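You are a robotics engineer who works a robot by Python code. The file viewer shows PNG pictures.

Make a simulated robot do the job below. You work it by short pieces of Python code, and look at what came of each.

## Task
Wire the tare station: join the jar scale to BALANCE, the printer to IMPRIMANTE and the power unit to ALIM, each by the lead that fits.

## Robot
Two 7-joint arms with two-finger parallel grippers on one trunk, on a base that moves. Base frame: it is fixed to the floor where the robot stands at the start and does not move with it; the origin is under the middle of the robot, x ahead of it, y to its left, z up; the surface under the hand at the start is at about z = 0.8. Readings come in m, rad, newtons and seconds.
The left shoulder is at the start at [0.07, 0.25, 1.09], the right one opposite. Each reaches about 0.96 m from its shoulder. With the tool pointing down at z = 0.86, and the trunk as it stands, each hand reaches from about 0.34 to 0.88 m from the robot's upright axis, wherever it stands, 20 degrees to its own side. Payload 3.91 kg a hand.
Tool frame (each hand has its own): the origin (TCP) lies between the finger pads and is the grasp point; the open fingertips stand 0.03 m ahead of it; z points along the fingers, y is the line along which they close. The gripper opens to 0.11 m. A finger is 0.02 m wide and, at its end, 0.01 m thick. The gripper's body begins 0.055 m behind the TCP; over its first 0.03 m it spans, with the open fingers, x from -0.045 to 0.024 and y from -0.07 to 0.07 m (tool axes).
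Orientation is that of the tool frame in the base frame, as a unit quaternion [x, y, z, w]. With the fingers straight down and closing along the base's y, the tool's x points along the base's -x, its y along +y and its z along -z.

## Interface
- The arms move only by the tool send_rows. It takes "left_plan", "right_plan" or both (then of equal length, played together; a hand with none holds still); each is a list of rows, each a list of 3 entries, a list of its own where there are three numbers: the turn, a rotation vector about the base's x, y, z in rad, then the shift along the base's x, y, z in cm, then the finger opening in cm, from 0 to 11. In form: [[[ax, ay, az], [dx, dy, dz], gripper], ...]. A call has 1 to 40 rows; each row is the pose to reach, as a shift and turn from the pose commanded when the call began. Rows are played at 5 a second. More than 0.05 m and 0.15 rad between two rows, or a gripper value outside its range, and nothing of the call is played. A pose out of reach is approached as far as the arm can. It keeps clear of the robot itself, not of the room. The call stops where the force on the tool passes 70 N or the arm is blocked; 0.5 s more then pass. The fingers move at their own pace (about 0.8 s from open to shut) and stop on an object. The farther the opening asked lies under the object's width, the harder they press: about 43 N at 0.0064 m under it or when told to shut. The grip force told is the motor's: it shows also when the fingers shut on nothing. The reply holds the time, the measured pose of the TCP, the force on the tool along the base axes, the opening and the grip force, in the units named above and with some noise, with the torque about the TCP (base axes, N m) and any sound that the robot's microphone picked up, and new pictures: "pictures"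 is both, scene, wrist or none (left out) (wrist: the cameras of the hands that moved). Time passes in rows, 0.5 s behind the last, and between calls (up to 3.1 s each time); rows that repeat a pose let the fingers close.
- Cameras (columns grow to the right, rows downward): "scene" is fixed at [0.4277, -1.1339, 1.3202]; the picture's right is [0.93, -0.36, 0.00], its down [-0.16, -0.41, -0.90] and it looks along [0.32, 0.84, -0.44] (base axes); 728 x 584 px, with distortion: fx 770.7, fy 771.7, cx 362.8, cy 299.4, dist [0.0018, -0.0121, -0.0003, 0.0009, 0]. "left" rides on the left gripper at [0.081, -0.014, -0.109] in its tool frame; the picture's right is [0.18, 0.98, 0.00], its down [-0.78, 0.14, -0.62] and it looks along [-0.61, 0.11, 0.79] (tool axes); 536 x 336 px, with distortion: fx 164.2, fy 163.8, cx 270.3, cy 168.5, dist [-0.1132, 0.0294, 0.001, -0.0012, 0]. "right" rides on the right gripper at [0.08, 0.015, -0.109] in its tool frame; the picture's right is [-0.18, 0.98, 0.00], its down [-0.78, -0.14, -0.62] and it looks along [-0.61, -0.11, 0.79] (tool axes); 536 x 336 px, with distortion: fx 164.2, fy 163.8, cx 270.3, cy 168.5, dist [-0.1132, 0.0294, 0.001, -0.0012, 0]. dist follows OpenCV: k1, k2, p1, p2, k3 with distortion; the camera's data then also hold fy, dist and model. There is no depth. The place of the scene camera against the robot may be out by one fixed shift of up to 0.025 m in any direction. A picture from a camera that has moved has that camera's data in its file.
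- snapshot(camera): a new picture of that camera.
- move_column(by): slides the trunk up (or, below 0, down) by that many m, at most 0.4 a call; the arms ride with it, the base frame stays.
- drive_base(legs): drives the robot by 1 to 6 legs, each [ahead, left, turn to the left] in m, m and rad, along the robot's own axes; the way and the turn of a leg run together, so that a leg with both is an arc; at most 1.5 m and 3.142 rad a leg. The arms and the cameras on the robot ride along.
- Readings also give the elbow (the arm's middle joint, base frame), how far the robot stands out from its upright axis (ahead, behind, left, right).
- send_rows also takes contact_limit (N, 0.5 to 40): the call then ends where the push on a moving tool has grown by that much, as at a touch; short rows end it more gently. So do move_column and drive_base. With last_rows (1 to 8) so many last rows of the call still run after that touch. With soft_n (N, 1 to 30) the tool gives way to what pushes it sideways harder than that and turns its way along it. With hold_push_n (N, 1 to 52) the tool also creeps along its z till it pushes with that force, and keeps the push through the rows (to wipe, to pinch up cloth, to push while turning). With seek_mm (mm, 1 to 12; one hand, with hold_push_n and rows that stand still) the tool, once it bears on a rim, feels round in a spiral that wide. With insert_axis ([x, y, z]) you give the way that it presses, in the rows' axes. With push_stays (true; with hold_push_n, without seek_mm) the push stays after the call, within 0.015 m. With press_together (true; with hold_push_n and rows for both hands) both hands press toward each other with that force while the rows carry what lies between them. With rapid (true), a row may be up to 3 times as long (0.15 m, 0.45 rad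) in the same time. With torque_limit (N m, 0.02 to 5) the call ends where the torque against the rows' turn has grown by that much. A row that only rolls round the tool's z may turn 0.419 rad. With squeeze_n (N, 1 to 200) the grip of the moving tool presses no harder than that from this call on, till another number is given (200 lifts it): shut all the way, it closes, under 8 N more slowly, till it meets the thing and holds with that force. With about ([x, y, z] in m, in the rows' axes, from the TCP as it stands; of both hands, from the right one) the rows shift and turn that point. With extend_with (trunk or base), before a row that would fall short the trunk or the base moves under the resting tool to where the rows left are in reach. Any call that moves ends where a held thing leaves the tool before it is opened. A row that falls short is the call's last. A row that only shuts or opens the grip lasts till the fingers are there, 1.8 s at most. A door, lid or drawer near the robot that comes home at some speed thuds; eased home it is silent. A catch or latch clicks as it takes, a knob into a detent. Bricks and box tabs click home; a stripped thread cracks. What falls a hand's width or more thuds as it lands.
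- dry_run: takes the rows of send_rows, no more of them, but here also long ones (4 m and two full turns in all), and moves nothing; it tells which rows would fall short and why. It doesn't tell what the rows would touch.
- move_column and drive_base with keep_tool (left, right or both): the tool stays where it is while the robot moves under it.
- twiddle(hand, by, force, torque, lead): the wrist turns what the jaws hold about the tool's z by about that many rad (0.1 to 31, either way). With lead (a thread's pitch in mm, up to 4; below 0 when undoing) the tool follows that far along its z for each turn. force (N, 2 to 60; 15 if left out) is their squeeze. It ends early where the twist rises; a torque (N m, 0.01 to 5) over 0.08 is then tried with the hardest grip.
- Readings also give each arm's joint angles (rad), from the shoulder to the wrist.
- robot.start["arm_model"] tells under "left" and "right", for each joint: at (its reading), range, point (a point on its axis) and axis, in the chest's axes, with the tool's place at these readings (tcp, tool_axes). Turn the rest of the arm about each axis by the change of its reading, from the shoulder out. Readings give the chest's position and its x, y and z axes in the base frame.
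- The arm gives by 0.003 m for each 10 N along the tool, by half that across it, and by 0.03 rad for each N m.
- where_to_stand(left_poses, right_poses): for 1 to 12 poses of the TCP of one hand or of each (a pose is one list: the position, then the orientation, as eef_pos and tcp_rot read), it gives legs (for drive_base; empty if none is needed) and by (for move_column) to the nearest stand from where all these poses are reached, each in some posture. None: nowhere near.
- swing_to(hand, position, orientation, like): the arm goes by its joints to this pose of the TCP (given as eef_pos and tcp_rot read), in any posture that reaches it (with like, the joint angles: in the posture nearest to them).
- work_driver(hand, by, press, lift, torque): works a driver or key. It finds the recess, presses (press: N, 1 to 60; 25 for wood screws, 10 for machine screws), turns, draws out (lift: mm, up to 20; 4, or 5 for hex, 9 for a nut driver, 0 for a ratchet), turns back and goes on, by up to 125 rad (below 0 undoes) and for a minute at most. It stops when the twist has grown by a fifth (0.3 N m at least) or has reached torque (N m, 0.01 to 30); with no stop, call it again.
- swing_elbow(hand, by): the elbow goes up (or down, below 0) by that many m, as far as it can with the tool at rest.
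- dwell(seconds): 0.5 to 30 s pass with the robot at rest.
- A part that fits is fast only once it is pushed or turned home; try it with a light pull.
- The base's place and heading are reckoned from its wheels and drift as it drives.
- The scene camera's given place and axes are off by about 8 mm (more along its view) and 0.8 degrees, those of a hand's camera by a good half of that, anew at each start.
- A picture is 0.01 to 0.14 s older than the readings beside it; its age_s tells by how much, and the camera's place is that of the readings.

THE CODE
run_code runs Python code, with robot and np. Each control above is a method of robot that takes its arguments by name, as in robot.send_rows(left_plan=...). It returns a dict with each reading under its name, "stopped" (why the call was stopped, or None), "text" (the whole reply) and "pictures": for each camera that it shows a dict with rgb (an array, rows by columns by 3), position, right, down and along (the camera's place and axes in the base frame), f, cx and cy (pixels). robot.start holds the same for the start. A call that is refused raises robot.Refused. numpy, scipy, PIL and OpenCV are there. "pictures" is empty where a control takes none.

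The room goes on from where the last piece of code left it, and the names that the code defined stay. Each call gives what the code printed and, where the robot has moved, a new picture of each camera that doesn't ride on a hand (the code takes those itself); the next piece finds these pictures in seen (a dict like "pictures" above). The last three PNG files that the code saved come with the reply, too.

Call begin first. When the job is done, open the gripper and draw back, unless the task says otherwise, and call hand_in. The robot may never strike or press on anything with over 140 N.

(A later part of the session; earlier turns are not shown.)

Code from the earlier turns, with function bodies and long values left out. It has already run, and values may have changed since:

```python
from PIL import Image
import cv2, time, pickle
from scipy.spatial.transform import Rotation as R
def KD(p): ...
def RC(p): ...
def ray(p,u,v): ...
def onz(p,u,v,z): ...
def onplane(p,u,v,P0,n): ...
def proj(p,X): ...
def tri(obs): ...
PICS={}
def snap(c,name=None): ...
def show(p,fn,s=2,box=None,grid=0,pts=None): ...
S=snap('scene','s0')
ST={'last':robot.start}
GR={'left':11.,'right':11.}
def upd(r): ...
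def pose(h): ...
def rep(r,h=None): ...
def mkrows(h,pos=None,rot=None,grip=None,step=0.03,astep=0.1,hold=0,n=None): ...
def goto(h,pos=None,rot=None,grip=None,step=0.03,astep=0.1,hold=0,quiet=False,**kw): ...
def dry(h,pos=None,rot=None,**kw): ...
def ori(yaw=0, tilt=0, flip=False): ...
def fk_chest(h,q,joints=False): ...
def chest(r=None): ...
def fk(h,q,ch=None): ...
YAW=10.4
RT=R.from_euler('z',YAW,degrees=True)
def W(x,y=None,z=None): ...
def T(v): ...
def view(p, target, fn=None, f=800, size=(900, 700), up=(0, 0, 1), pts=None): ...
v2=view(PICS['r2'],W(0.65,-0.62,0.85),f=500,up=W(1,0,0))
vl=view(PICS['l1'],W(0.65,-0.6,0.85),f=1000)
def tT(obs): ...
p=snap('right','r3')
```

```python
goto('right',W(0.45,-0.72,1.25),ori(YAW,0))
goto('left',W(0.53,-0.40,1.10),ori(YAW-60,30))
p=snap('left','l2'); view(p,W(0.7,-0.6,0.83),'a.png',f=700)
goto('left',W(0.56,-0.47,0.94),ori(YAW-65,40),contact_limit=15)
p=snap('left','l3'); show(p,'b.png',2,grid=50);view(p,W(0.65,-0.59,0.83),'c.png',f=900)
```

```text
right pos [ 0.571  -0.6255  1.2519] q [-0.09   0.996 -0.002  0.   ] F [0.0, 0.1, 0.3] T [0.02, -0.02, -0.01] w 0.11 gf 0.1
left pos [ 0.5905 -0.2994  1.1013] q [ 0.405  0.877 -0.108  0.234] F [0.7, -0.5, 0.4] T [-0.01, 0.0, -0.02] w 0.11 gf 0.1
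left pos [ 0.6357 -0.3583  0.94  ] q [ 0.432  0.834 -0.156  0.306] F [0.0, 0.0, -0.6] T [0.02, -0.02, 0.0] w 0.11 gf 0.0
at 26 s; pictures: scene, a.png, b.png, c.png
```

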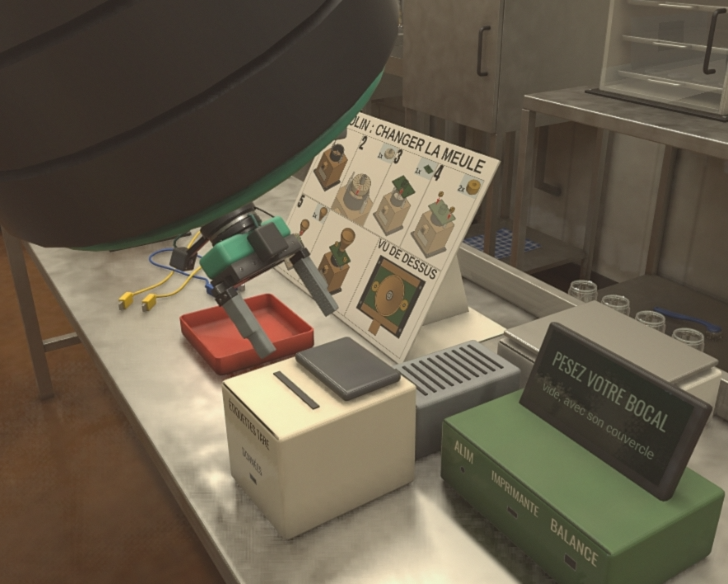

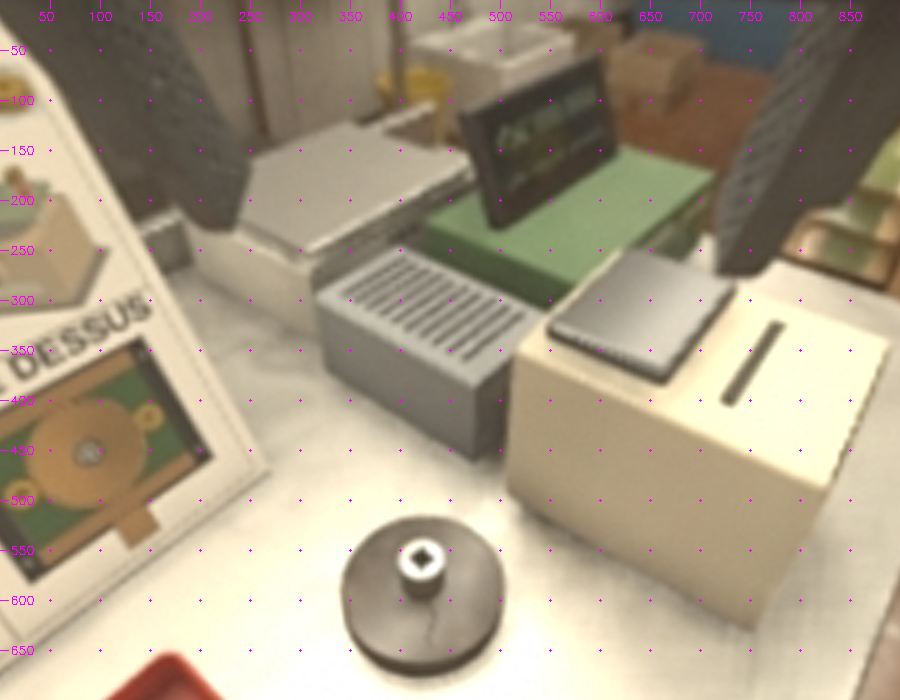

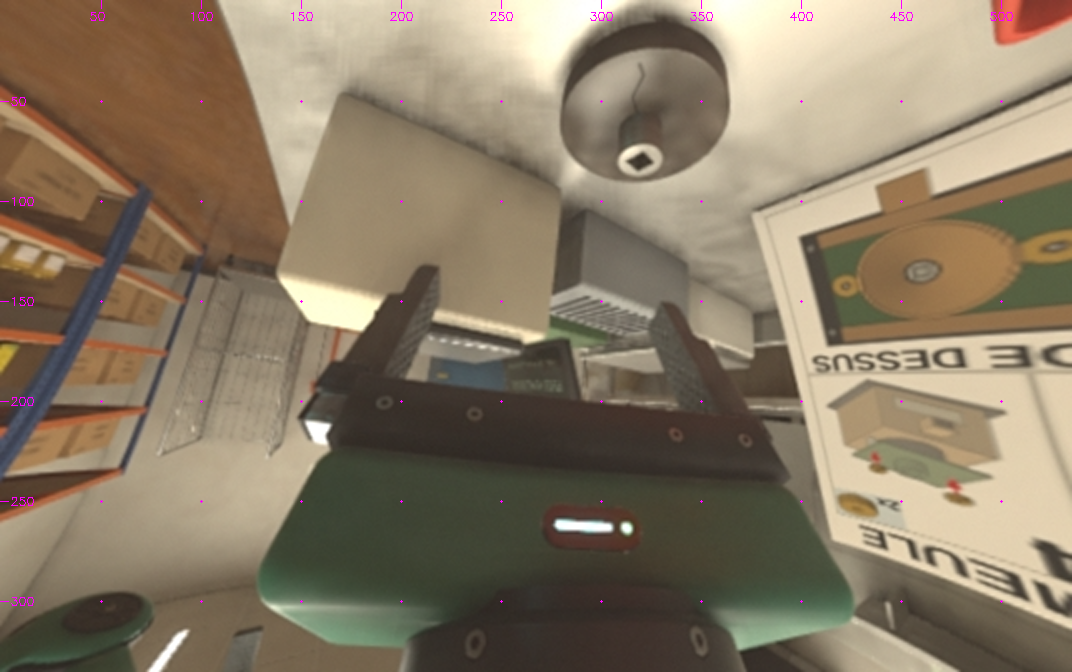

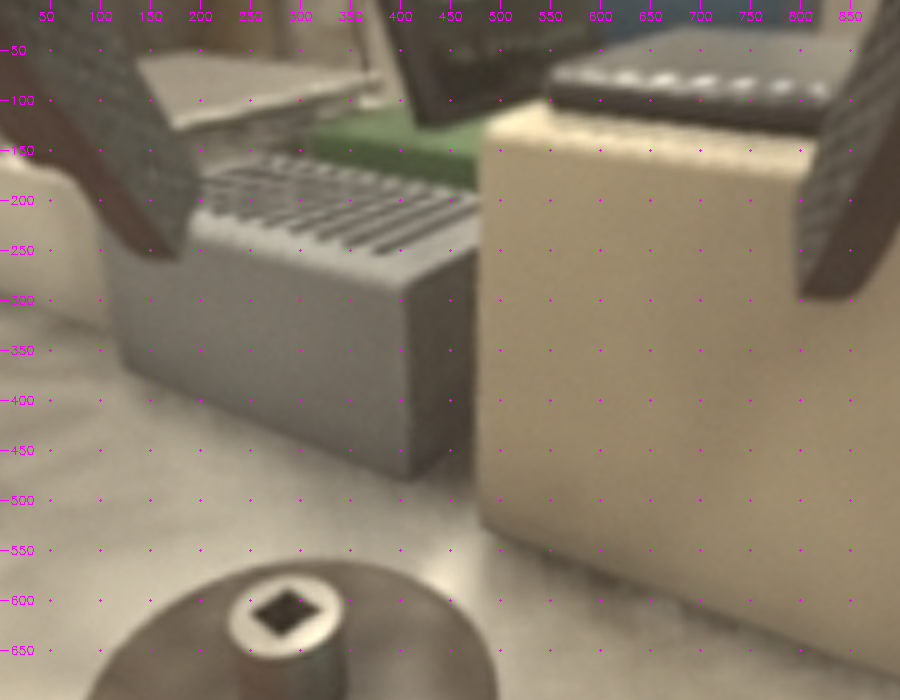

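```python
goto('left',W(0.58,-0.47,1.0),ori(YAW-50,20))
goto('left',W(0.64,-0.56,0.98),ori(YAW-50,0),contact_limit=15)
p=snap('left','l4'); show(p,'a.png',2,grid=50);view(p,W(0.64,-0.59,0.83),'b.png',f=1100,up=W(1,0,0))
print(T(p['position']))
```

```text
left pos [ 0.6567 -0.361   1.0006] q [ 0.33   0.928 -0.061  0.16 ] F [-0.1, 0.7, 0.2] T [0.01, 0.01, 0.0] w 0.11 gf 0.1
left pos [ 0.7321 -0.4346  0.98  ] q [0.341 0.94  0.    0.005] F [-0.8, 0.9, -0.1] T [0.02, 0.02, -0.03] w 0.11 gf 0.0
[ 0.5774 -0.5052  1.0885]
at 32 s; pictures: scene, a.png, b.png
```

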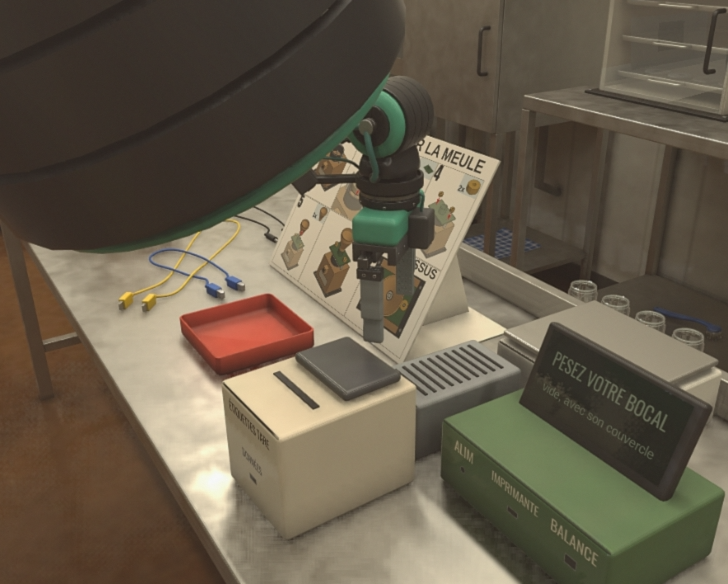

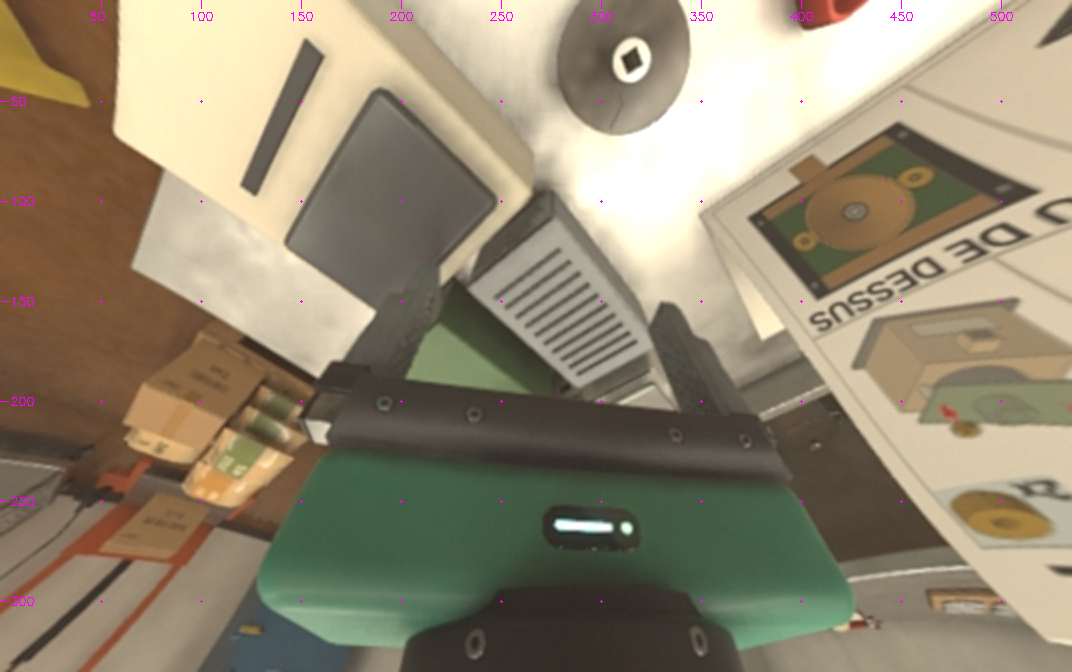

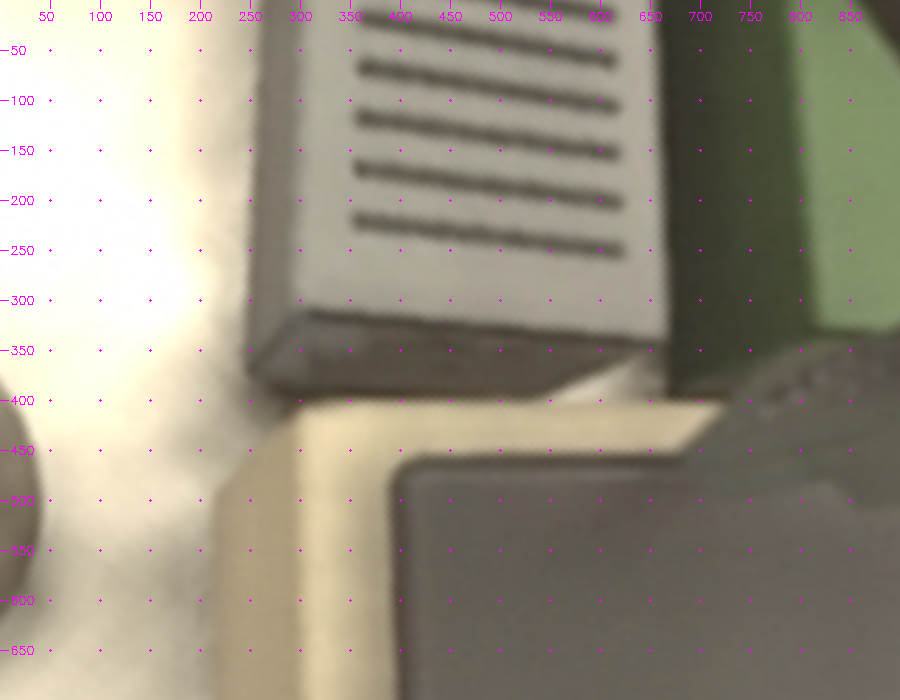

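```python
CAL={'left':[],'right':[]}
def still(h,n=3):
    # mean pose over several readings
    P=[];Q=[]
    for i in range(n):
        r=upd(robot.dwell(seconds=0.5)); P.append(r[h+'_eef_pos']);Q.append(r[h+'_tcp_rot'])
    return np.mean(P,0),R.from_quat(Q).mean(),np.std(P,0)
r=robot.snapshot(camera='left'); print(r['text'])
print(still('left',6))
for i in range(4):
    r=robot.snapshot(camera='left'); p=r['pictures']['left']; print(p['position'],p['along'],r.get('left_eef_pos'),r.get('left_tcp_rot'))
```

```text
taken
(array([ 0.7321, -0.4349,  0.9802]), Rotation.from_matrix(array([[-0.7674,  0.6411,  0.0074],
                            [ 0.6411,  0.7674, -0.003 ],
                            [-0.0076,  0.0024, -1.    ]])), array([0., 0., 0.]))
[ 0.6591 -0.393   1.0886] [ 0.5409 -0.3065 -0.7832] None None
[ 0.6591 -0.393   1.0886] [ 0.5409 -0.3065 -0.7832] None None
[ 0.6591 -0.393   1.0886] [ 0.5409 -0.3065 -0.7832] None None
[ 0.6591 -0.393   1.0886] [ 0.5409 -0.3065 -0.7832] None None
at 35 s; pictures: scene
```

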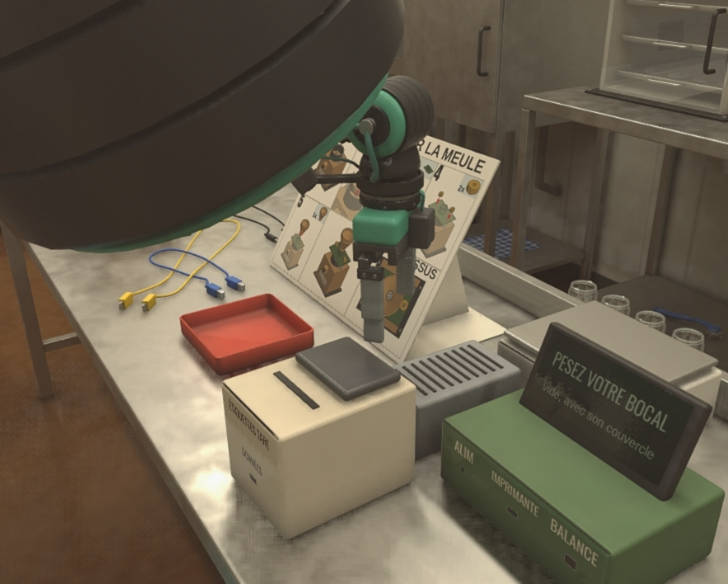

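```python
def snap(c,name=None,n=1):
    ps=[robot.snapshot(camera=c)['pictures'][c] for i in range(n)]
    p=dict(ps[-1])
    if n>1: p['rgb']=np.clip(np.mean([q['rgb'].astype('f4') for q in ps],0)+.5,0,255).astype('u1')
    p['cam']=c
    if name: PICS[name]=p
    return p
a=snap('left')['rgb'].astype(float);b=snap('left')['rgb'].astype(float);print('grain',np.std(a-b))
goto('left',W(0.58,-0.47,1.03),ori(YAW-50,0),quiet=True)
for (x,y,z,yw,tl) in [(0.58,-0.47,1.03,-50,0),(0.56,-0.42,1.02,-30,10),(0.55,-0.36,1.0,-10,20),(0.55,-0.30,0.98,0,35),(0.55,-0.25,0.97,-20,45),(0.55,-0.30,0.95,-45,40),(0.56,-0.34,0.96,-70,25),(0.57,-0.36,0.98,-95,10),(0.58,-0.30,1.0,-60,-5),(0.60,-0.25,1.0,-30,-10),(0.60,-0.22,1.0,0,0),(0.58,-0.28,1.03,15,15)]:
    r=goto('left',W(x,y,z),ori(YAW+yw,tl),quiet=True,hold=2)
    p=snap('left',n=3); p['tcp']=pose('left'); CAL['left'].append(p)
    print(T(pose('left')[0]),r['left_joint angles'])
ims=[p['rgb'] for p in CAL['left']]
Image.fromarray(np.vstack([np.hstack(ims[i*3:i*3+3]) for i in range(4)])).save('a.png')
```

```text
grain 3.146593109987303
[ 0.5802 -0.4697  1.0283] [1.553, 0.234, -1.597, 1.461, -1.59, 1.541, -2.786]
[ 0.5612 -0.4207  1.0216] [1.527, 0.433, -1.593, 1.728, -1.738, 1.412, -2.354]
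[ 0.5492 -0.36    0.9986] [1.511, 0.599, -1.658, 1.939, -1.993, 1.347, -1.918]
[ 0.5491 -0.3006  0.9813] [1.445, 0.744, -1.712, 2.089, -2.388, 1.328, -1.648]
[ 0.5496 -0.2502  0.9686] [1.407, 0.99, -1.773, 2.143, -2.576, 0.909, -1.958]
[ 0.5508 -0.2988  0.953 ] [1.566, 0.895, -1.948, 2.021, -2.162, 0.602, -2.512]
[ 0.5542 -0.3273  0.9561] [1.932, 0.609, -2.377, 1.899, -1.553, 0.405, -2.998]
[ 0.5548 -0.3271  0.9566] [1.92, 0.621, -2.351, 1.899, -1.562, 0.431, -3.011]
[ 0.5558 -0.3274  0.9567] [1.895, 0.641, -2.307, 1.902, -1.592, 0.483, -2.991]
[ 0.6008 -0.2482  1.0026] [1.834, 0.529, -2.107, 1.497, -1.241, 1.365, -2.829]
[ 0.6006 -0.219   0.9971] [1.869, 0.654, -2.136, 1.621, -1.34, 1.185, -2.281]
[ 0.5786 -0.2825  1.0289] [1.988, 0.562, -2.185, 1.84, -1.597, 1.093, -1.641]
at 53 s; pictures: scene, a.png
```

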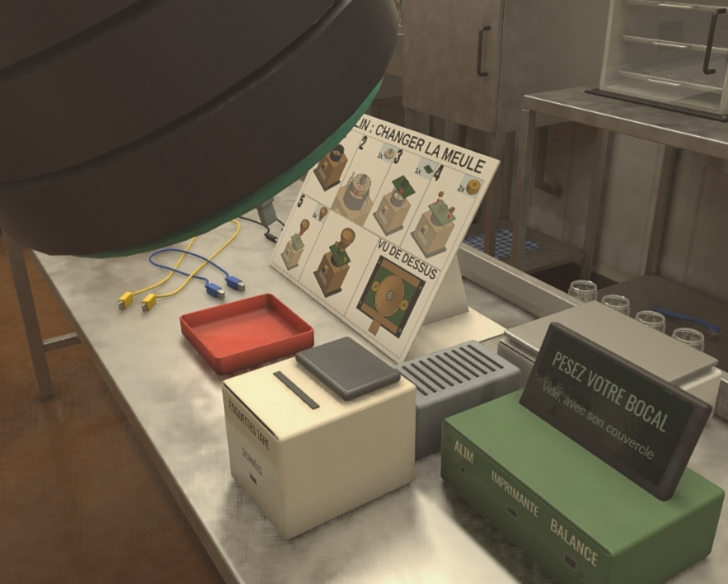

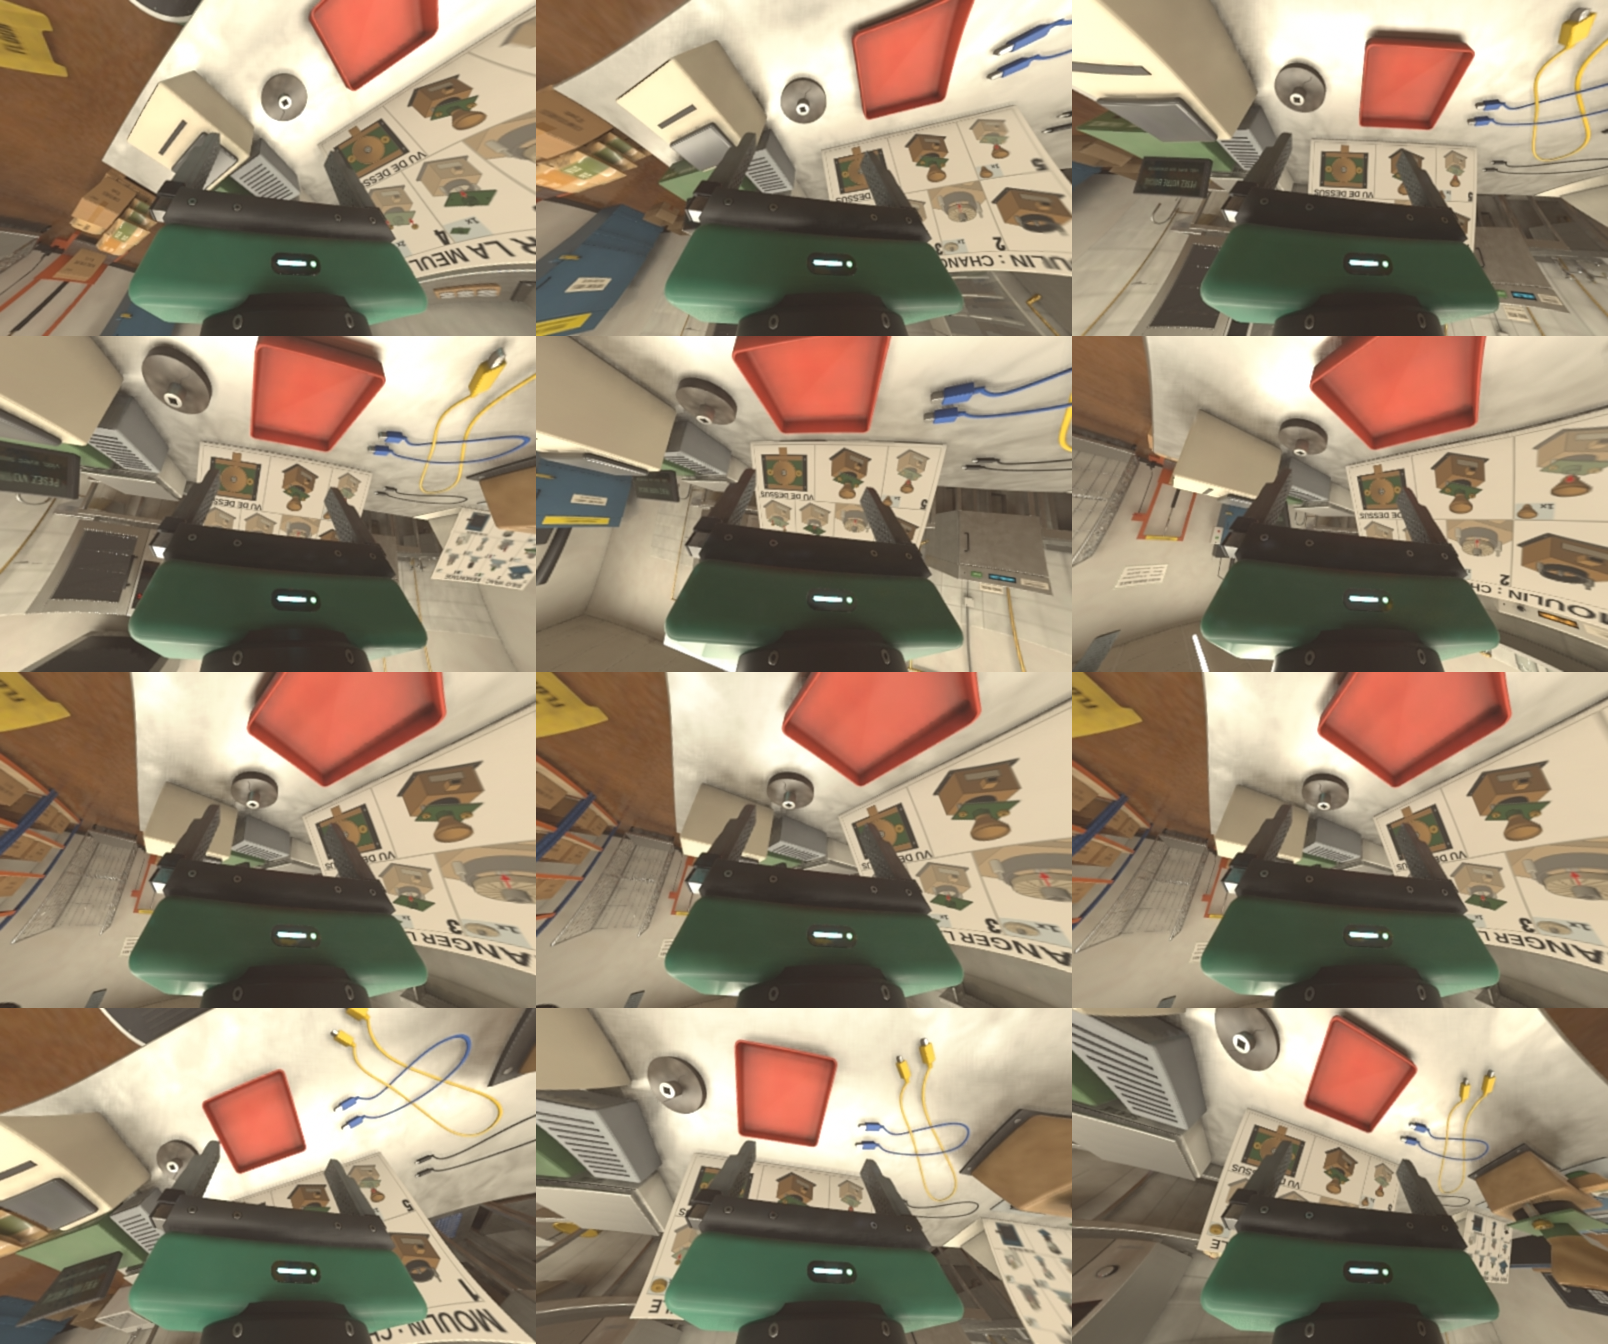

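```python
def goto(h,pos=None,rot=None,grip=None,step=0.03,astep=0.1,hold=0,quiet=False,check=True,**kw):
    rows=mkrows(h,pos,rot,grip,step,astep,hold)
    if len(rows)>40: raise Exception('too many rows %d'%len(rows))
    if check and 'extend_with' not in kw:
        t=robot.dry_run(**{h+'_plan':rows})['text']
        if 'every row is in reach' not in t: raise Exception('DRY: '+t)
    if grip is not None: GR[h]=grip
    r=upd(robot.send_rows(**{h+'_plan':rows},**kw))
    p,q=pose(h)
    e=0 if pos is None else np.linalg.norm(p-pos); ea=0 if rot is None else (q*rot.inv()).magnitude()
    if not quiet or r['stopped'] or e>0.005 or ea>0.03:
        print(h,'T',T(p),'err %.4f %.3f'%(e,ea),'F(T)',np.round(T(r[h+'_wrist_force']),1),'Tq',np.round(T(r[h+'_wrist_torque']),2),'w',r[h+'_width'],'gf',r[h+'_gripper_force'],'j',np.round(r[h+'_joint angles'],2))
        if r['stopped']: print('STOPPED',r['stopped'])
    snd(r)
    return r
def snd(r):
    for l in r['text'].split('\n'):
        if any(k in l.lower() for k in ['sound','heard','short','click','thud','micro']): print('  >>',l)
goto('left',W(0.45,-0.02,1.2),ori(YAW,0))
goto('right',W(0.52,-0.55,1.10),ori(YAW,0))
for (x,y,z,yw,tl) in [(0.56,-0.45,1.03,0,0),(0.56,-0.42,1.02,25,10),(0.55,-0.36,1.0,10,20),(0.55,-0.30,0.98,0,35),(0.55,-0.28,0.98,-20,45),(0.55,-0.30,0.98,-45,35),(0.56,-0.34,1.0,-70,15),(0.58,-0.30,1.02,-45,-5),(0.60,-0.27,1.0,-20,-10),(0.60,-0.27,1.0,10,0),(0.58,-0.30,1.03,35,15),(0.56,-0.42,1.04,15,30)]:
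    try: r=goto('right',W(x,y,z),ori(YAW+yw,tl),quiet=True,hold=2)
    except Exception as e: print(e); continue
    p=snap('right',n=3); p['tcp']=pose('right'); CAL['right'].append(p)
    print(T(pose('right')[0]),r['right_joint angles'])
ims=[p['rgb'] for p in CAL['right']]; ims+=[ims[0]*0]*(12-len(ims))
Image.fromarray(np.vstack([np.hstack(ims[i*3:i*3+3]) for i in range(4)])).save('a.png')
```

```text
left T [ 0.4504 -0.0187  1.2026] err 0.0029 0.006 F(T) [-0.1 -0.1  1. ] Tq [0.   0.   0.02] w 0.11 gf 0.1 j [ 2.37  1.28 -2.08  1.92 -1.28  1.73 -2.53]
right T [ 0.5209 -0.5508  1.0989] err 0.0016 0.004 F(T) [-0.2 -0.2 -0.1] Tq [-0.02 -0.01  0.  ] w 0.11 gf 0.0 j [ 1.73  0.56 -1.64  1.82 -1.44  1.55 -1.88]
[ 0.5592 -0.4496  1.0324] [1.635, 0.286, -1.695, 1.562, -1.513, 1.464, -1.869]
[ 0.5606 -0.4182  1.018 ] [1.618, 0.267, -1.71, 1.63, -1.676, 1.332, -2.201]
[ 0.5493 -0.36    1.0005] [1.606, 0.133, -1.759, 1.644, -1.908, 1.312, -1.726]
[ 0.5509 -0.3035  0.9782] [1.581, -0.056, -1.848, 1.569, -2.185, 1.37, -1.374]
[ 0.5488 -0.2793  0.9801] [1.562, -0.243, -1.888, 1.4, -2.234, 1.625, -1.058]
[ 0.5495 -0.2984  0.9828] [1.503, -0.25, -1.765, 1.236, -2.046, 1.787, -0.869]
[ 0.5616 -0.3383  1.0002] [1.466, -0.08, -1.578, 1.25, -1.82, 1.754, -0.597]
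[ 0.5796 -0.3008  1.0181] [1.433, -0.077, -1.438, 1.131, -1.676, 1.602, -1.166]
[ 0.5991 -0.2703  1.0014] [1.426, -0.232, -1.438, 0.806, -1.616, 1.621, -1.756]
[ 0.5998 -0.2703  0.9985] [1.456, -0.204, -1.522, 0.937, -1.707, 1.557, -2.182]
[ 0.5803 -0.3     1.0296] [1.497, 0.014, -1.538, 1.368, -1.826, 1.391, -2.384]
[ 0.5605 -0.4194  1.0382] [1.487, 0.333, -1.574, 1.843, -2.162, 1.403, -1.85]
at 79 s; pictures: scene, a.png
```

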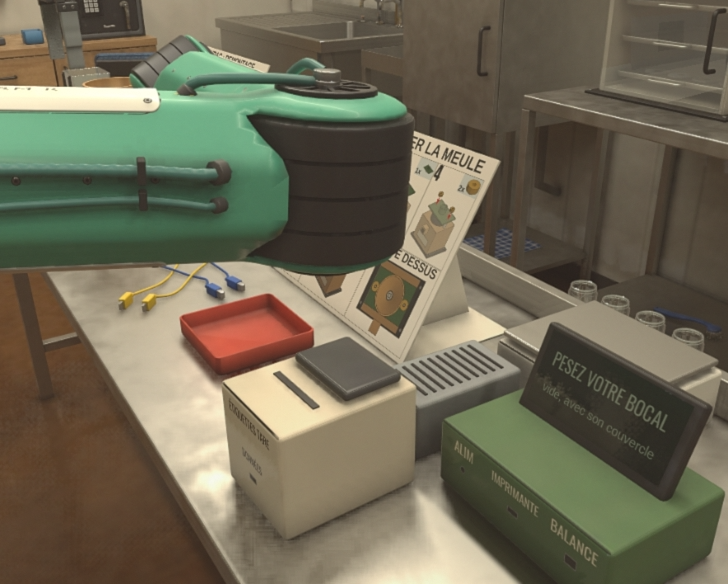

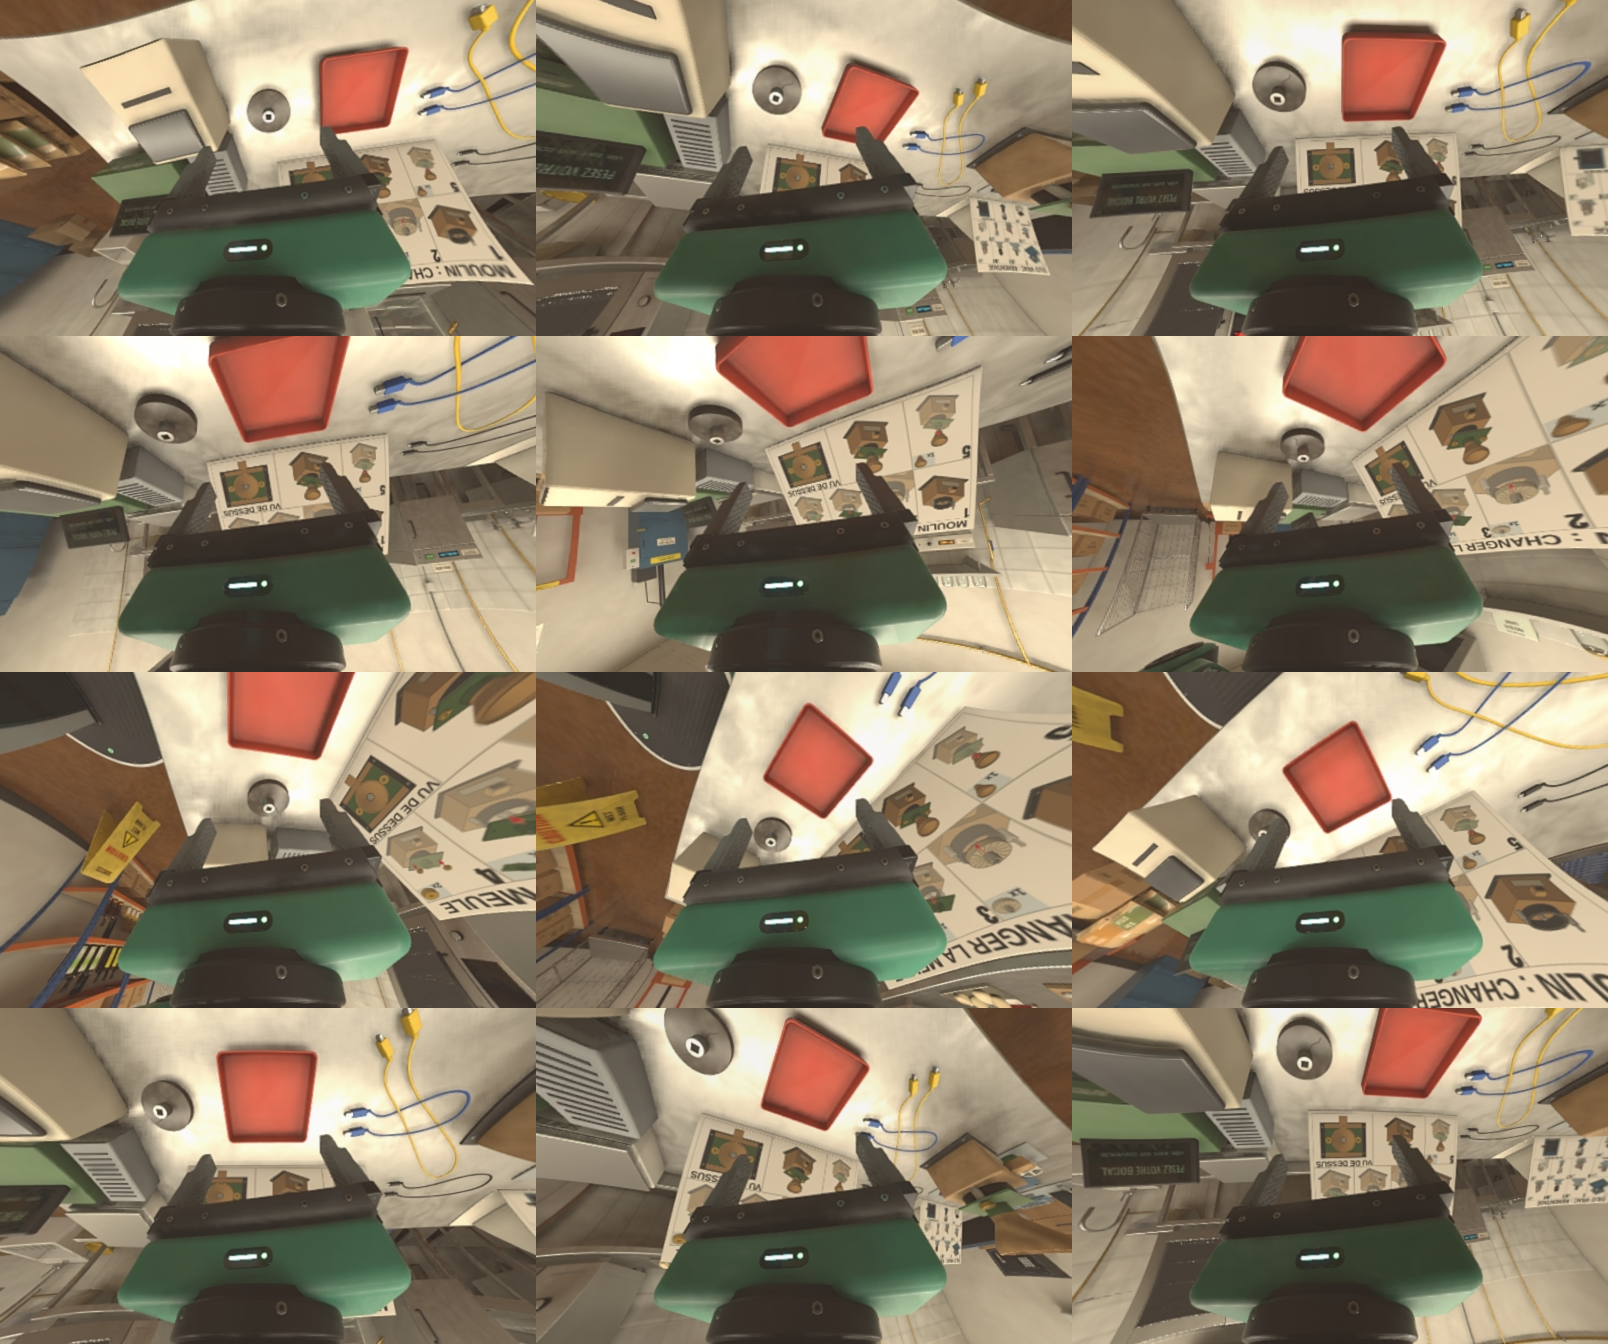

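```python
cr=CAL['right'];cl=CAL['left']
print('floor sign',tT([(cr[6],131,838-672),(cr[7],590-536,820-672)]))
for uv in [(112,131),(160,150),(82,207)]: print(T(onz(cr[6],*uv,0)))
BR=tri([(cr[2],1296-1072,139),(cr[3],207,463-336),(cr[4],766-536,450-336),(cr[10],702-536,1113-1008),(cr[11],1308-1072,1111-1008)]);
BL=tri([(cr[0],427,138),(cr[3],388,435-336),(cr[4],982-536,365-336),(cr[7],962-536,707-672)])
TL=tri([(cr[0],531,284),(cr[4],974-536,535-336),(PICS['r2'],490,232)])
for x in (BR,BL,TL): print(T(x[0]),x[1])
def remap3(p,X):
    Xc=(X-p['position'])@RC(p).T; z=np.maximum(Xc[...,2],1e-3); x=Xc[...,0]/z;y=Xc[...,1]/z
    K,D=KD(p); r2=x*x+y*y; k=1+D[0]*r2+D[1]*r2*r2
    xd=x*k+2*D[2]*x*y+D[3]*(r2+2*x*x); yd=y*k+D[2]*(r2+2*y*y)+2*D[3]*x*y
    return (K[0,0]*xd+K[0,2]).astype('f4'),(K[1,1]*yd+K[1,2]).astype('f4')
def rect(p,O,eu,ev,nu,nv,res,img=None):
    u,v=np.meshgrid(np.arange(nu),np.arange(nv))
    X=O+u[...,None]*res*eu+v[...,None]*res*ev
    mx,my=remap3(p,X)
    return cv2.remap(p['rgb'] if img is None else img,mx,my,cv2.INTER_CUBIC if img is None else cv2.INTER_NEAREST)
eu=BR[0]-BL[0];eu/=np.linalg.norm(eu); ev=BL[0]-TL[0]; ev-=eu*(ev@eu); ev/=np.linalg.norm(ev)
SO=TL[0]-0.02*eu-0.02*ev
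ims=[rect(p,SO,eu,ev,400,340,0.001) for p in cl+cr+[S]]
Image.fromarray(np.vstack([np.hstack(ims[i*5:i*5+5]) for i in range(5)])).save('a.png')
```

```text
floor sign (array([-0.8334, -1.9474, -0.1354]), [array([-0.7,  0. ]), array([1.3, 0.5])])
[-0.6002 -1.2612  0.    ]
[-0.2615 -1.4632  0.    ]
[-2.0295 -2.9902  0.    ]
[ 0.731  -0.4598  0.8011] [array([0.1, 1.1]), array([-0.3, -0.2]), array([-0.2, -0.7]), array([-0.9,  0. ]), array([ 0.9, -0.4])]
[ 0.7236 -0.0518  0.8   ] [array([8.2, 0.7]), array([-1.2, -3.1]), array([-3.4, -1.5]), array([-3. ,  7.1])]
[ 0.8597 -0.061   1.0615] [array([11.4,  5.1]), array([-3.5, -2.7]), array([1.5, 0.4])]
at 79 s; pictures: a.png
```

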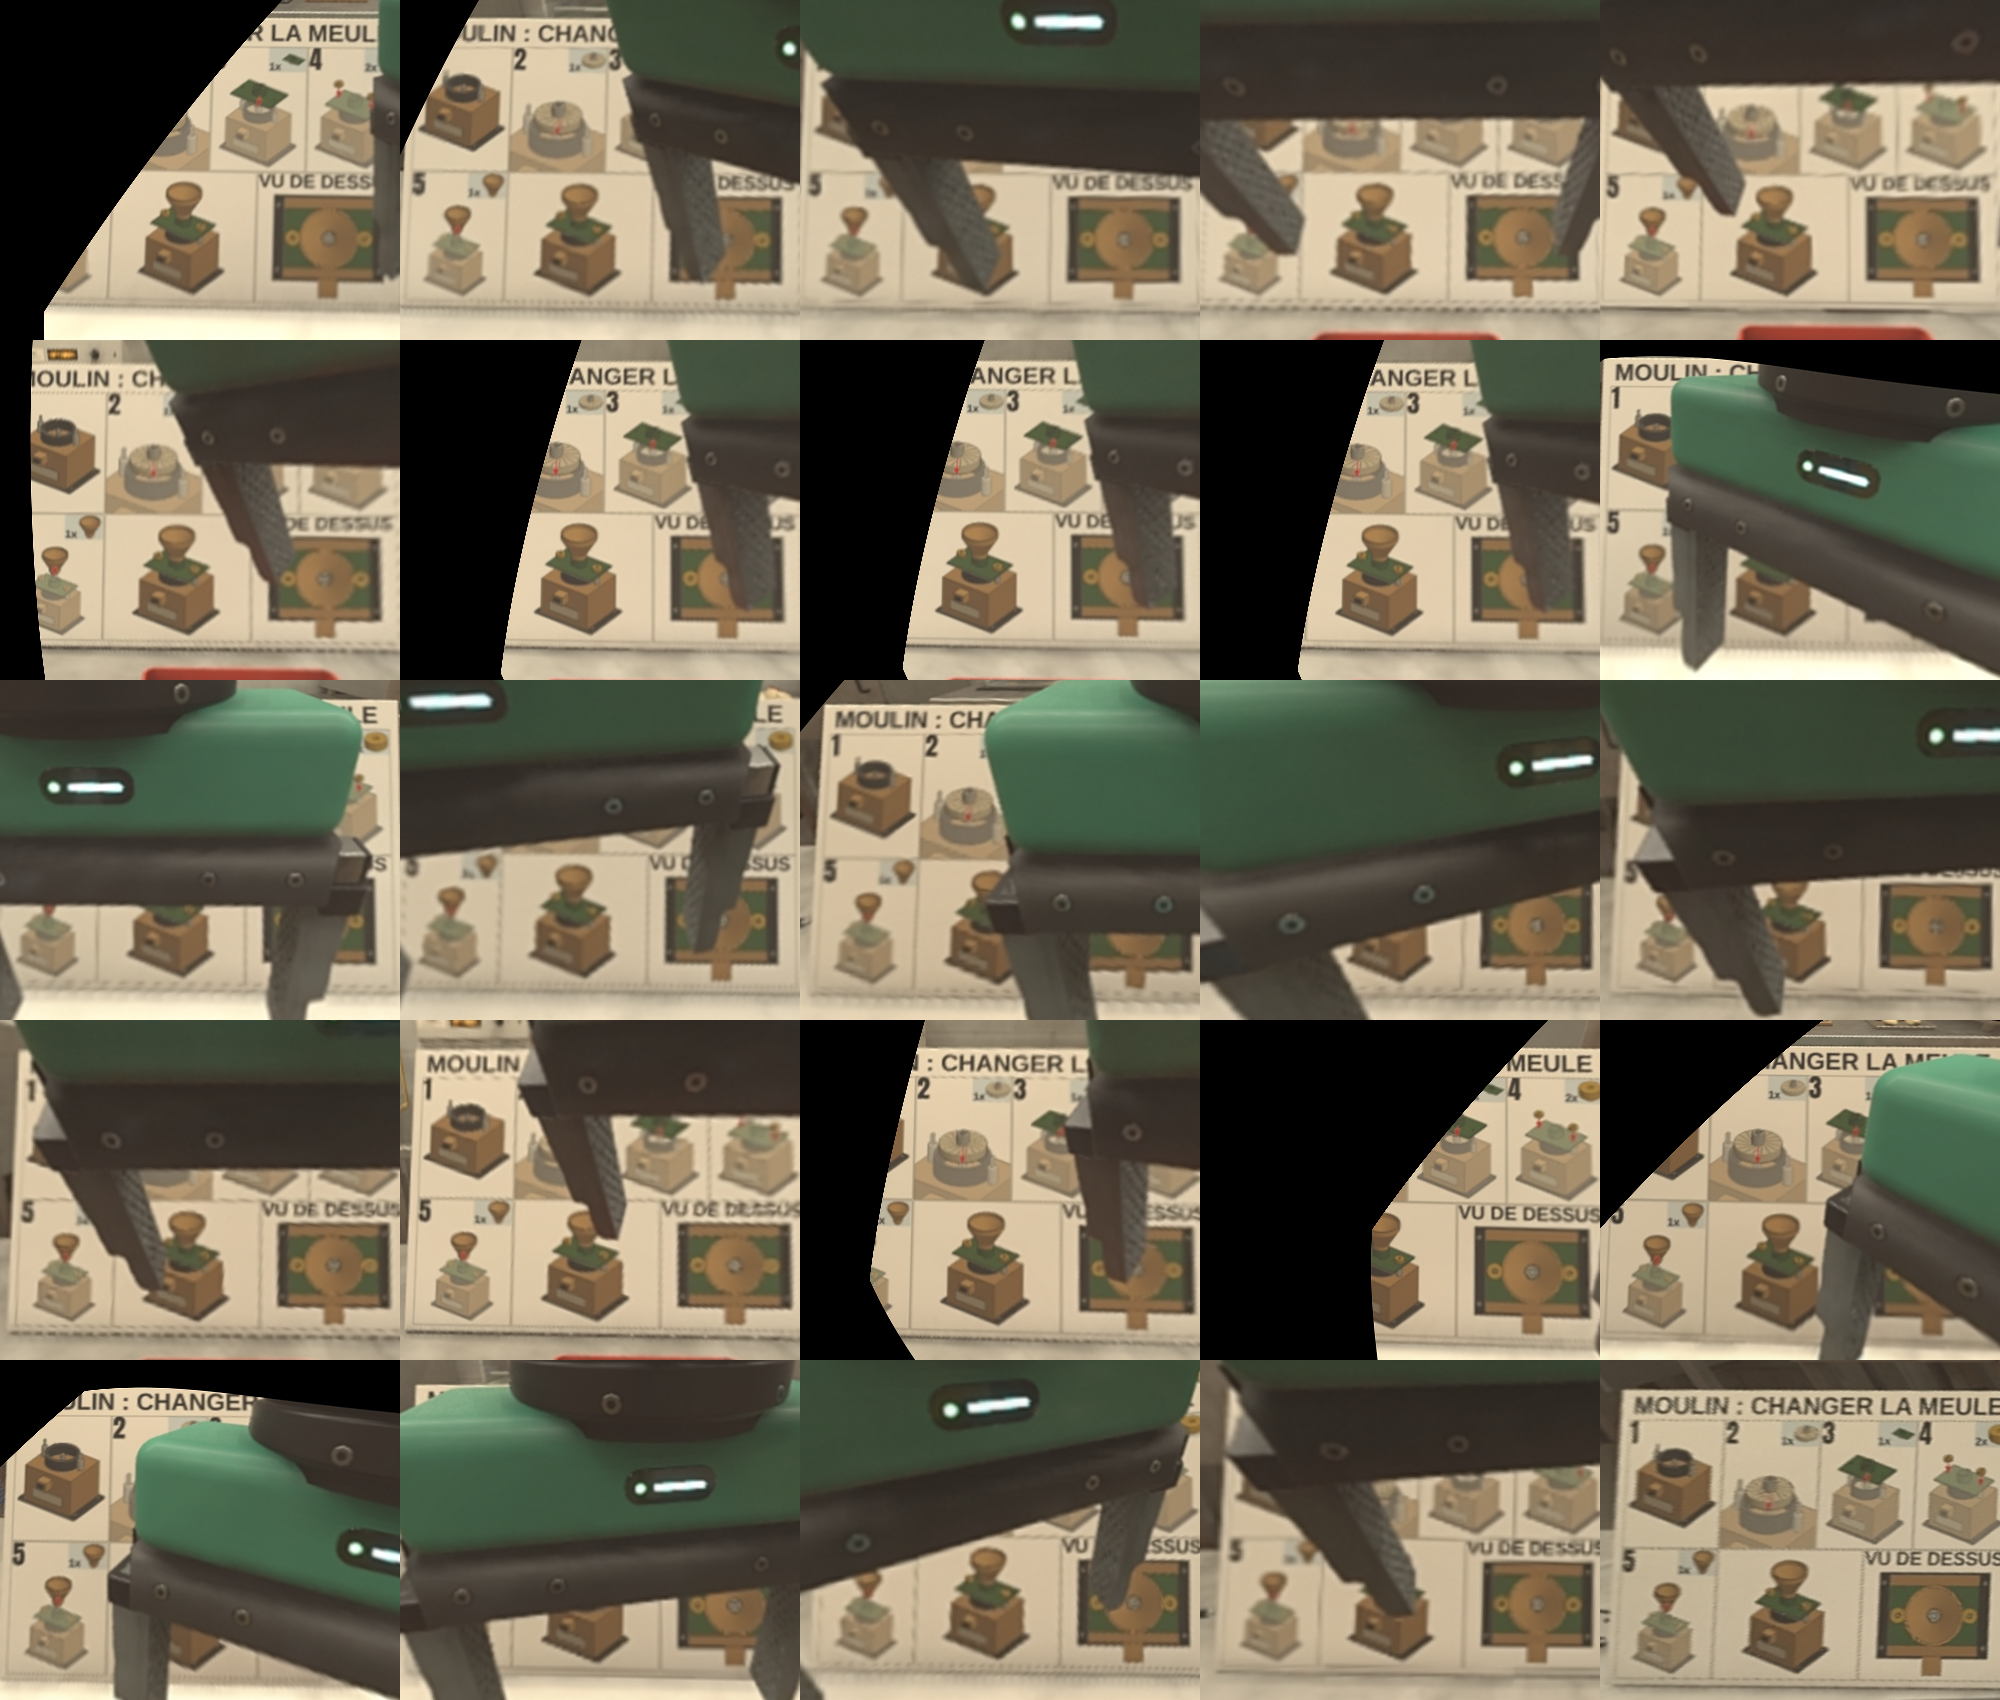

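```python
from scipy.optimize import least_squares
def gmask(c):
    m=np.zeros((336,536),'u1')
    if c=='right': poly=[(208,142),(219,150),(214,196),(333,182),(316,125),(333,123),(362,171),(382,171),(384,210),(415,270),(400,290),(345,336),(165,336),(112,295),(140,215),(160,195)]
    else: poly=[(205,130),(223,130),(218,165),(207,187),(333,200),(320,152),(340,147),(372,203),(398,235),(432,305),(372,336),(200,336),(124,295),(148,200),(160,178)]
    cv2.fillPoly(m,[np.array(poly,'i4')],255); m=cv2.dilate(m,np.ones((5,5),'u1'))
    m[:3]=255;m[-3:]=255;m[:,:3]=255;m[:,-3:]=255
    return 255-m
GM={c:gmask(c) for c in ['left','right']}
S=snap('scene',n=1) if False else PICS['s0']; S['cam']='scene'
NU,NV=450,340
def g(im): return cv2.cvtColor(im,cv2.COLOR_RGB2GRAY).astype('f4')
ref=cv2.GaussianBlur(g(rect(S,SO,eu,ev,NU,NV,0.001)),(0,0),1.0)
cm=np.zeros((NV,NU),'u1');cm[40:305,30:415]=255
feats=cv2.goodFeaturesToTrack(cv2.GaussianBlur(ref,(0,0),2),90,0.03,16,mask=cm,blockSize=15).reshape(-1,2).astype(int)
views=cl+cr; obs=[];H=15
for vi,p in enumerate(views):
    im=g(rect(p,SO,eu,ev,NU,NV,0.001)); mk=rect(p,SO,eu,ev,NU,NV,0.001,GM[p['cam']])
    loc=[]
    for fi,(u,v) in enumerate(feats):
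        t=ref[v-H:v+H+1,u-H:u+H+1]; x0=max(u-H-25,0);y0=max(v-H-22,0)
        res=cv2.matchTemplate(im[y0:v+H+23,x0:u+H+26],t,cv2.TM_CCOEFF_NORMED)
        j,i=np.unravel_index(res.argmax(),res.shape)
        if res[j,i]<0.88 or i==0 or j==0 or i==res.shape[1]-1 or j==res.shape[0]-1: continue
        dx=(res[j,i-1]-res[j,i+1])/(2*(res[j,i-1]-2*res[j,i]+res[j,i+1]));dy=(res[j-1,i]-res[j+1,i])/(2*(res[j-1,i]-2*res[j,i]+res[j+1,i]))
        U=x0+i+H;V=y0+j+H
        if mk[V-H:V+H+1,U-H:U+H+1].min()==0: continue
        uv=proj(p,SO+(U+dx)*.001*eu+(V+dy)*.001*ev)[0]
        loc.append((vi,fi,*uv))
    obs+=loc; print(len(loc),end=' ')
for fi,(u,v) in enumerate(feats): obs.append((len(views),fi,*proj(S,SO+u*.001*eu+v*.001*ev)[0]))
X0=[SO+u*.001*eu+v*.001*ev for u,v in feats]
# burr hole
B0=tri([(cr[0],268,116),(cr[2],1276-1072,99),(cr[9],159,1111-1008)])[0]; print(T(B0))
nb=len(X0);X0.append(B0)
for vi,p in enumerate(views):
    uv=proj(p,B0)[0]
    if not(8<uv[0]<528 and 8<uv[1]<328) or GM[p['cam']][int(uv[1]),int(uv[0])]==0: continue
    im=g(rect(p,B0-W(0.02,0.02,0),W(1,0,0),W(0,1,0),160,160,0.00025))
    k=cv2.GaussianBlur(im,(0,0),26)-cv2.GaussianBlur(im,(0,0),10)
    yy,xx=np.mgrid[-40:41,-40:41];rr=np.hypot(xx,yy);t=cv2.GaussianBlur(np.where(rr<16,0,np.where(rr<36,1.,0.4)).astype('f4'),(0,0),4)
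    res=cv2.matchTemplate(im,t,cv2.TM_CCOEFF_NORMED);j,i=np.unravel_index(res.argmax(),res.shape)
    if res[j,i]>0.6: obs.append((vi,nb,*proj(p,B0-W(0.02,0.02,0)+W(i+40,j+40,0)*0.00025)[0]))
obs=np.array(obs);X0=np.array(X0); print(len(obs),(obs[:,1]==nb).sum())
def corr(p,c6):
    q=dict(p); Rc=RC(p); q['position']=np.array(p['position'])+Rc.T@c6[:3]
    Rn=R.from_rotvec(c6[3:]).as_matrix().T@Rc; q['right'],q['down'],q['along']=Rn; return q
allv=views+[S]; ci={'left':0,'right':1,'scene':2}
Xs=X0[:nb]
def unpack(x):
    C=x[:18].reshape(3,6); pl=x[18:21]; ab=x[21:21+2*nb].reshape(-1,2); b=x[21+2*nb:]
    n=np.cross(eu,ev)
    X=Xs+ab[:,:1]*eu+ab[:,1:]*ev
    X=X+(pl[0]+pl[1]*((X-SO)@eu)+pl[2]*((X-SO)@ev))[:,None]*n
    return C,np.vstack([X,B0+b])
def resid(x,full=False):
    C,X=unpack(x); out=np.zeros((len(obs),2))
    for vi,p in enumerate(allv):
        m=obs[:,0]==vi
        if m.any():
            a,b=remap3d(corr(p,C[ci[p['cam']]]),X[obs[m,1].astype(int)]); out[m]=np.c_[a,b]-obs[m,2:]
    if full: return out
    pri=np.r_[(C[:2]/np.array([.005]*3+[.008]*3)).ravel(),C[2]/np.array([.02]*3+[.015]*3)]*0.3
    return np.r_[out.ravel(),pri]
def remap3d(p,X):
    Xc=(X-p['position'])@RC(p).T; z=np.maximum(Xc[...,2],1e-3); x=Xc[...,0]/z;y=Xc[...,1]/z
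    K,D=KD(p); r2=x*x+y*y; k=1+D[0]*r2+D[1]*r2*r2
    xd=x*k+2*D[2]*x*y+D[3]*(r2+2*x*x); yd=y*k+D[2]*(r2+2*y*y)+2*D[3]*x*y
    return (K[0,0]*xd+K[0,2]),(K[1,1]*yd+K[1,2])
x0=np.zeros(21+2*nb+3)
sol=least_squares(resid,x0,loss='soft_l1',f_scale=0.4,x_scale=0.01,max_nfev=60)
C,X=unpack(sol.x); print(C); e=resid(sol.x,True); print('med',np.median(np.hypot(*e.T)),'burr',T(X[-1]))
for vi in range(len(allv)):
    m=obs[:,0]==vi
    if m.any(): print(vi,m.sum(),np.round(np.median(e[m],0),2),np.round(np.median(np.hypot(*e[m].T)),2), np.round(e[m&(obs[:,1]==nb)],2))
```

```text
37 41 12 19 34 36 29 30 28 10 4 18 31 4 9 25 50 37 26 31 15 3 20 25 [ 0.5902 -0.4572  0.8372]
664 0
[[-0.0046 -0.0013 -0.0068 -0.0051  0.0019  0.0012]
 [ 0.005   0.0055 -0.0086 -0.0038  0.0095 -0.0009]
 [ 0.0092 -0.0147 -0.0138  0.0024 -0.0045  0.0076]]
med 0.3505573982726595 burr [ 0.6999 -0.4792  0.9459]
0 37 [0.24 0.04] 0.3 []
1 41 [-0.14  0.25] 0.32 []
2 12 [-0.1  -0.05] 0.16 []
3 19 [ 0.03 -0.56] 0.57 []
4 34 [0.12 0.45] 0.48 []
5 36 [-0.33  0.15] 0.37 []
6 29 [-0.42 -0.31] 0.73 []
7 30 [-0.12 -1.11] 1.13 []
8 28 [0.88 0.28] 0.99 []
9 10 [ 0.09 -0.17] 0.2 []
10 4 [-0.42  0.01] 0.42 []
11 18 [-0.04  0.33] 0.37 []
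12 31 [-0.3  -0.29] 0.45 []
13 4 [-0.37  0.18] 0.4 []
14 9 [0.14 0.09] 0.15 []
15 25 [-0.13 -0.14] 0.27 []
16 50 [-0.04 -0.26] 0.31 []
17 37 [ 0.4  -0.05] 0.43 []
18 26 [-0.14  0.21] 0.28 []
19 31 [-0.17  0.14] 0.31 []
20 15 [0.12 0.71] 0.77 []
21 3 [-0.05 -0.23] 0.23 []
22 20 [0.12 0.14] 0.27 []
23 25 [0.17 0.3 ] 0.34 []
24 90 [ 0.01 -0.  ] 0.15 []
at 79 s; pictures: none, as the robot has not moved
```

```python
CC={'left':C[0].copy(),'right':C[1].copy(),'scene':C[2].copy()}
def fix(p): 
    if p.get('fixed'): return p
    q=corr(p,CC[p['cam']]); q['fixed']=True; return q
B0,e=tri([(fix(cr[0]),268,116),(fix(cr[2]),1276-1072,99),(fix(cr[9]),159,1111-1008),(fix(cl[0]),285,102),(fix(cl[3]),173,401-336)]);print(T(B0),e)
ims=[rect(fix(p),B0-W(0.02,0.02,0),W(1,0,0),W(0,1,0),160,160,0.00025) for p in views]
Image.fromarray(np.vstack([np.hstack(ims[i*6:i*6+6]) for i in range(4)])).save('a.png')
def toolpts(p,pts): return p['tcp'][0]+p['tcp'][1].apply(pts)
fp=np.array([[sx*0.01,sy*y,z] for sx in (-1,1) for sy in (-1,1) for y,z in ((0.055,0.03),(0.065,0.03),(0.055,0.0))])
show(cl[10],'b.png',6,box=(180,110,380,210),pts=proj(fix(cl[10]),toolpts(cl[10],fp)))
show(cr[9],'c.png',6,box=(170,110,370,210),pts=proj(fix(cr[9]),toolpts(cr[9],fp)))
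```

```text
[ 0.5921 -0.4505  0.8438] [array([-0.1,  0.1]), array([1.1, 0.3]), array([ 0.1, -0.1]), array([-0.5,  0. ]), array([-0.7, -0.2])]
at 79 s; pictures: a.png, b.png, c.png
```

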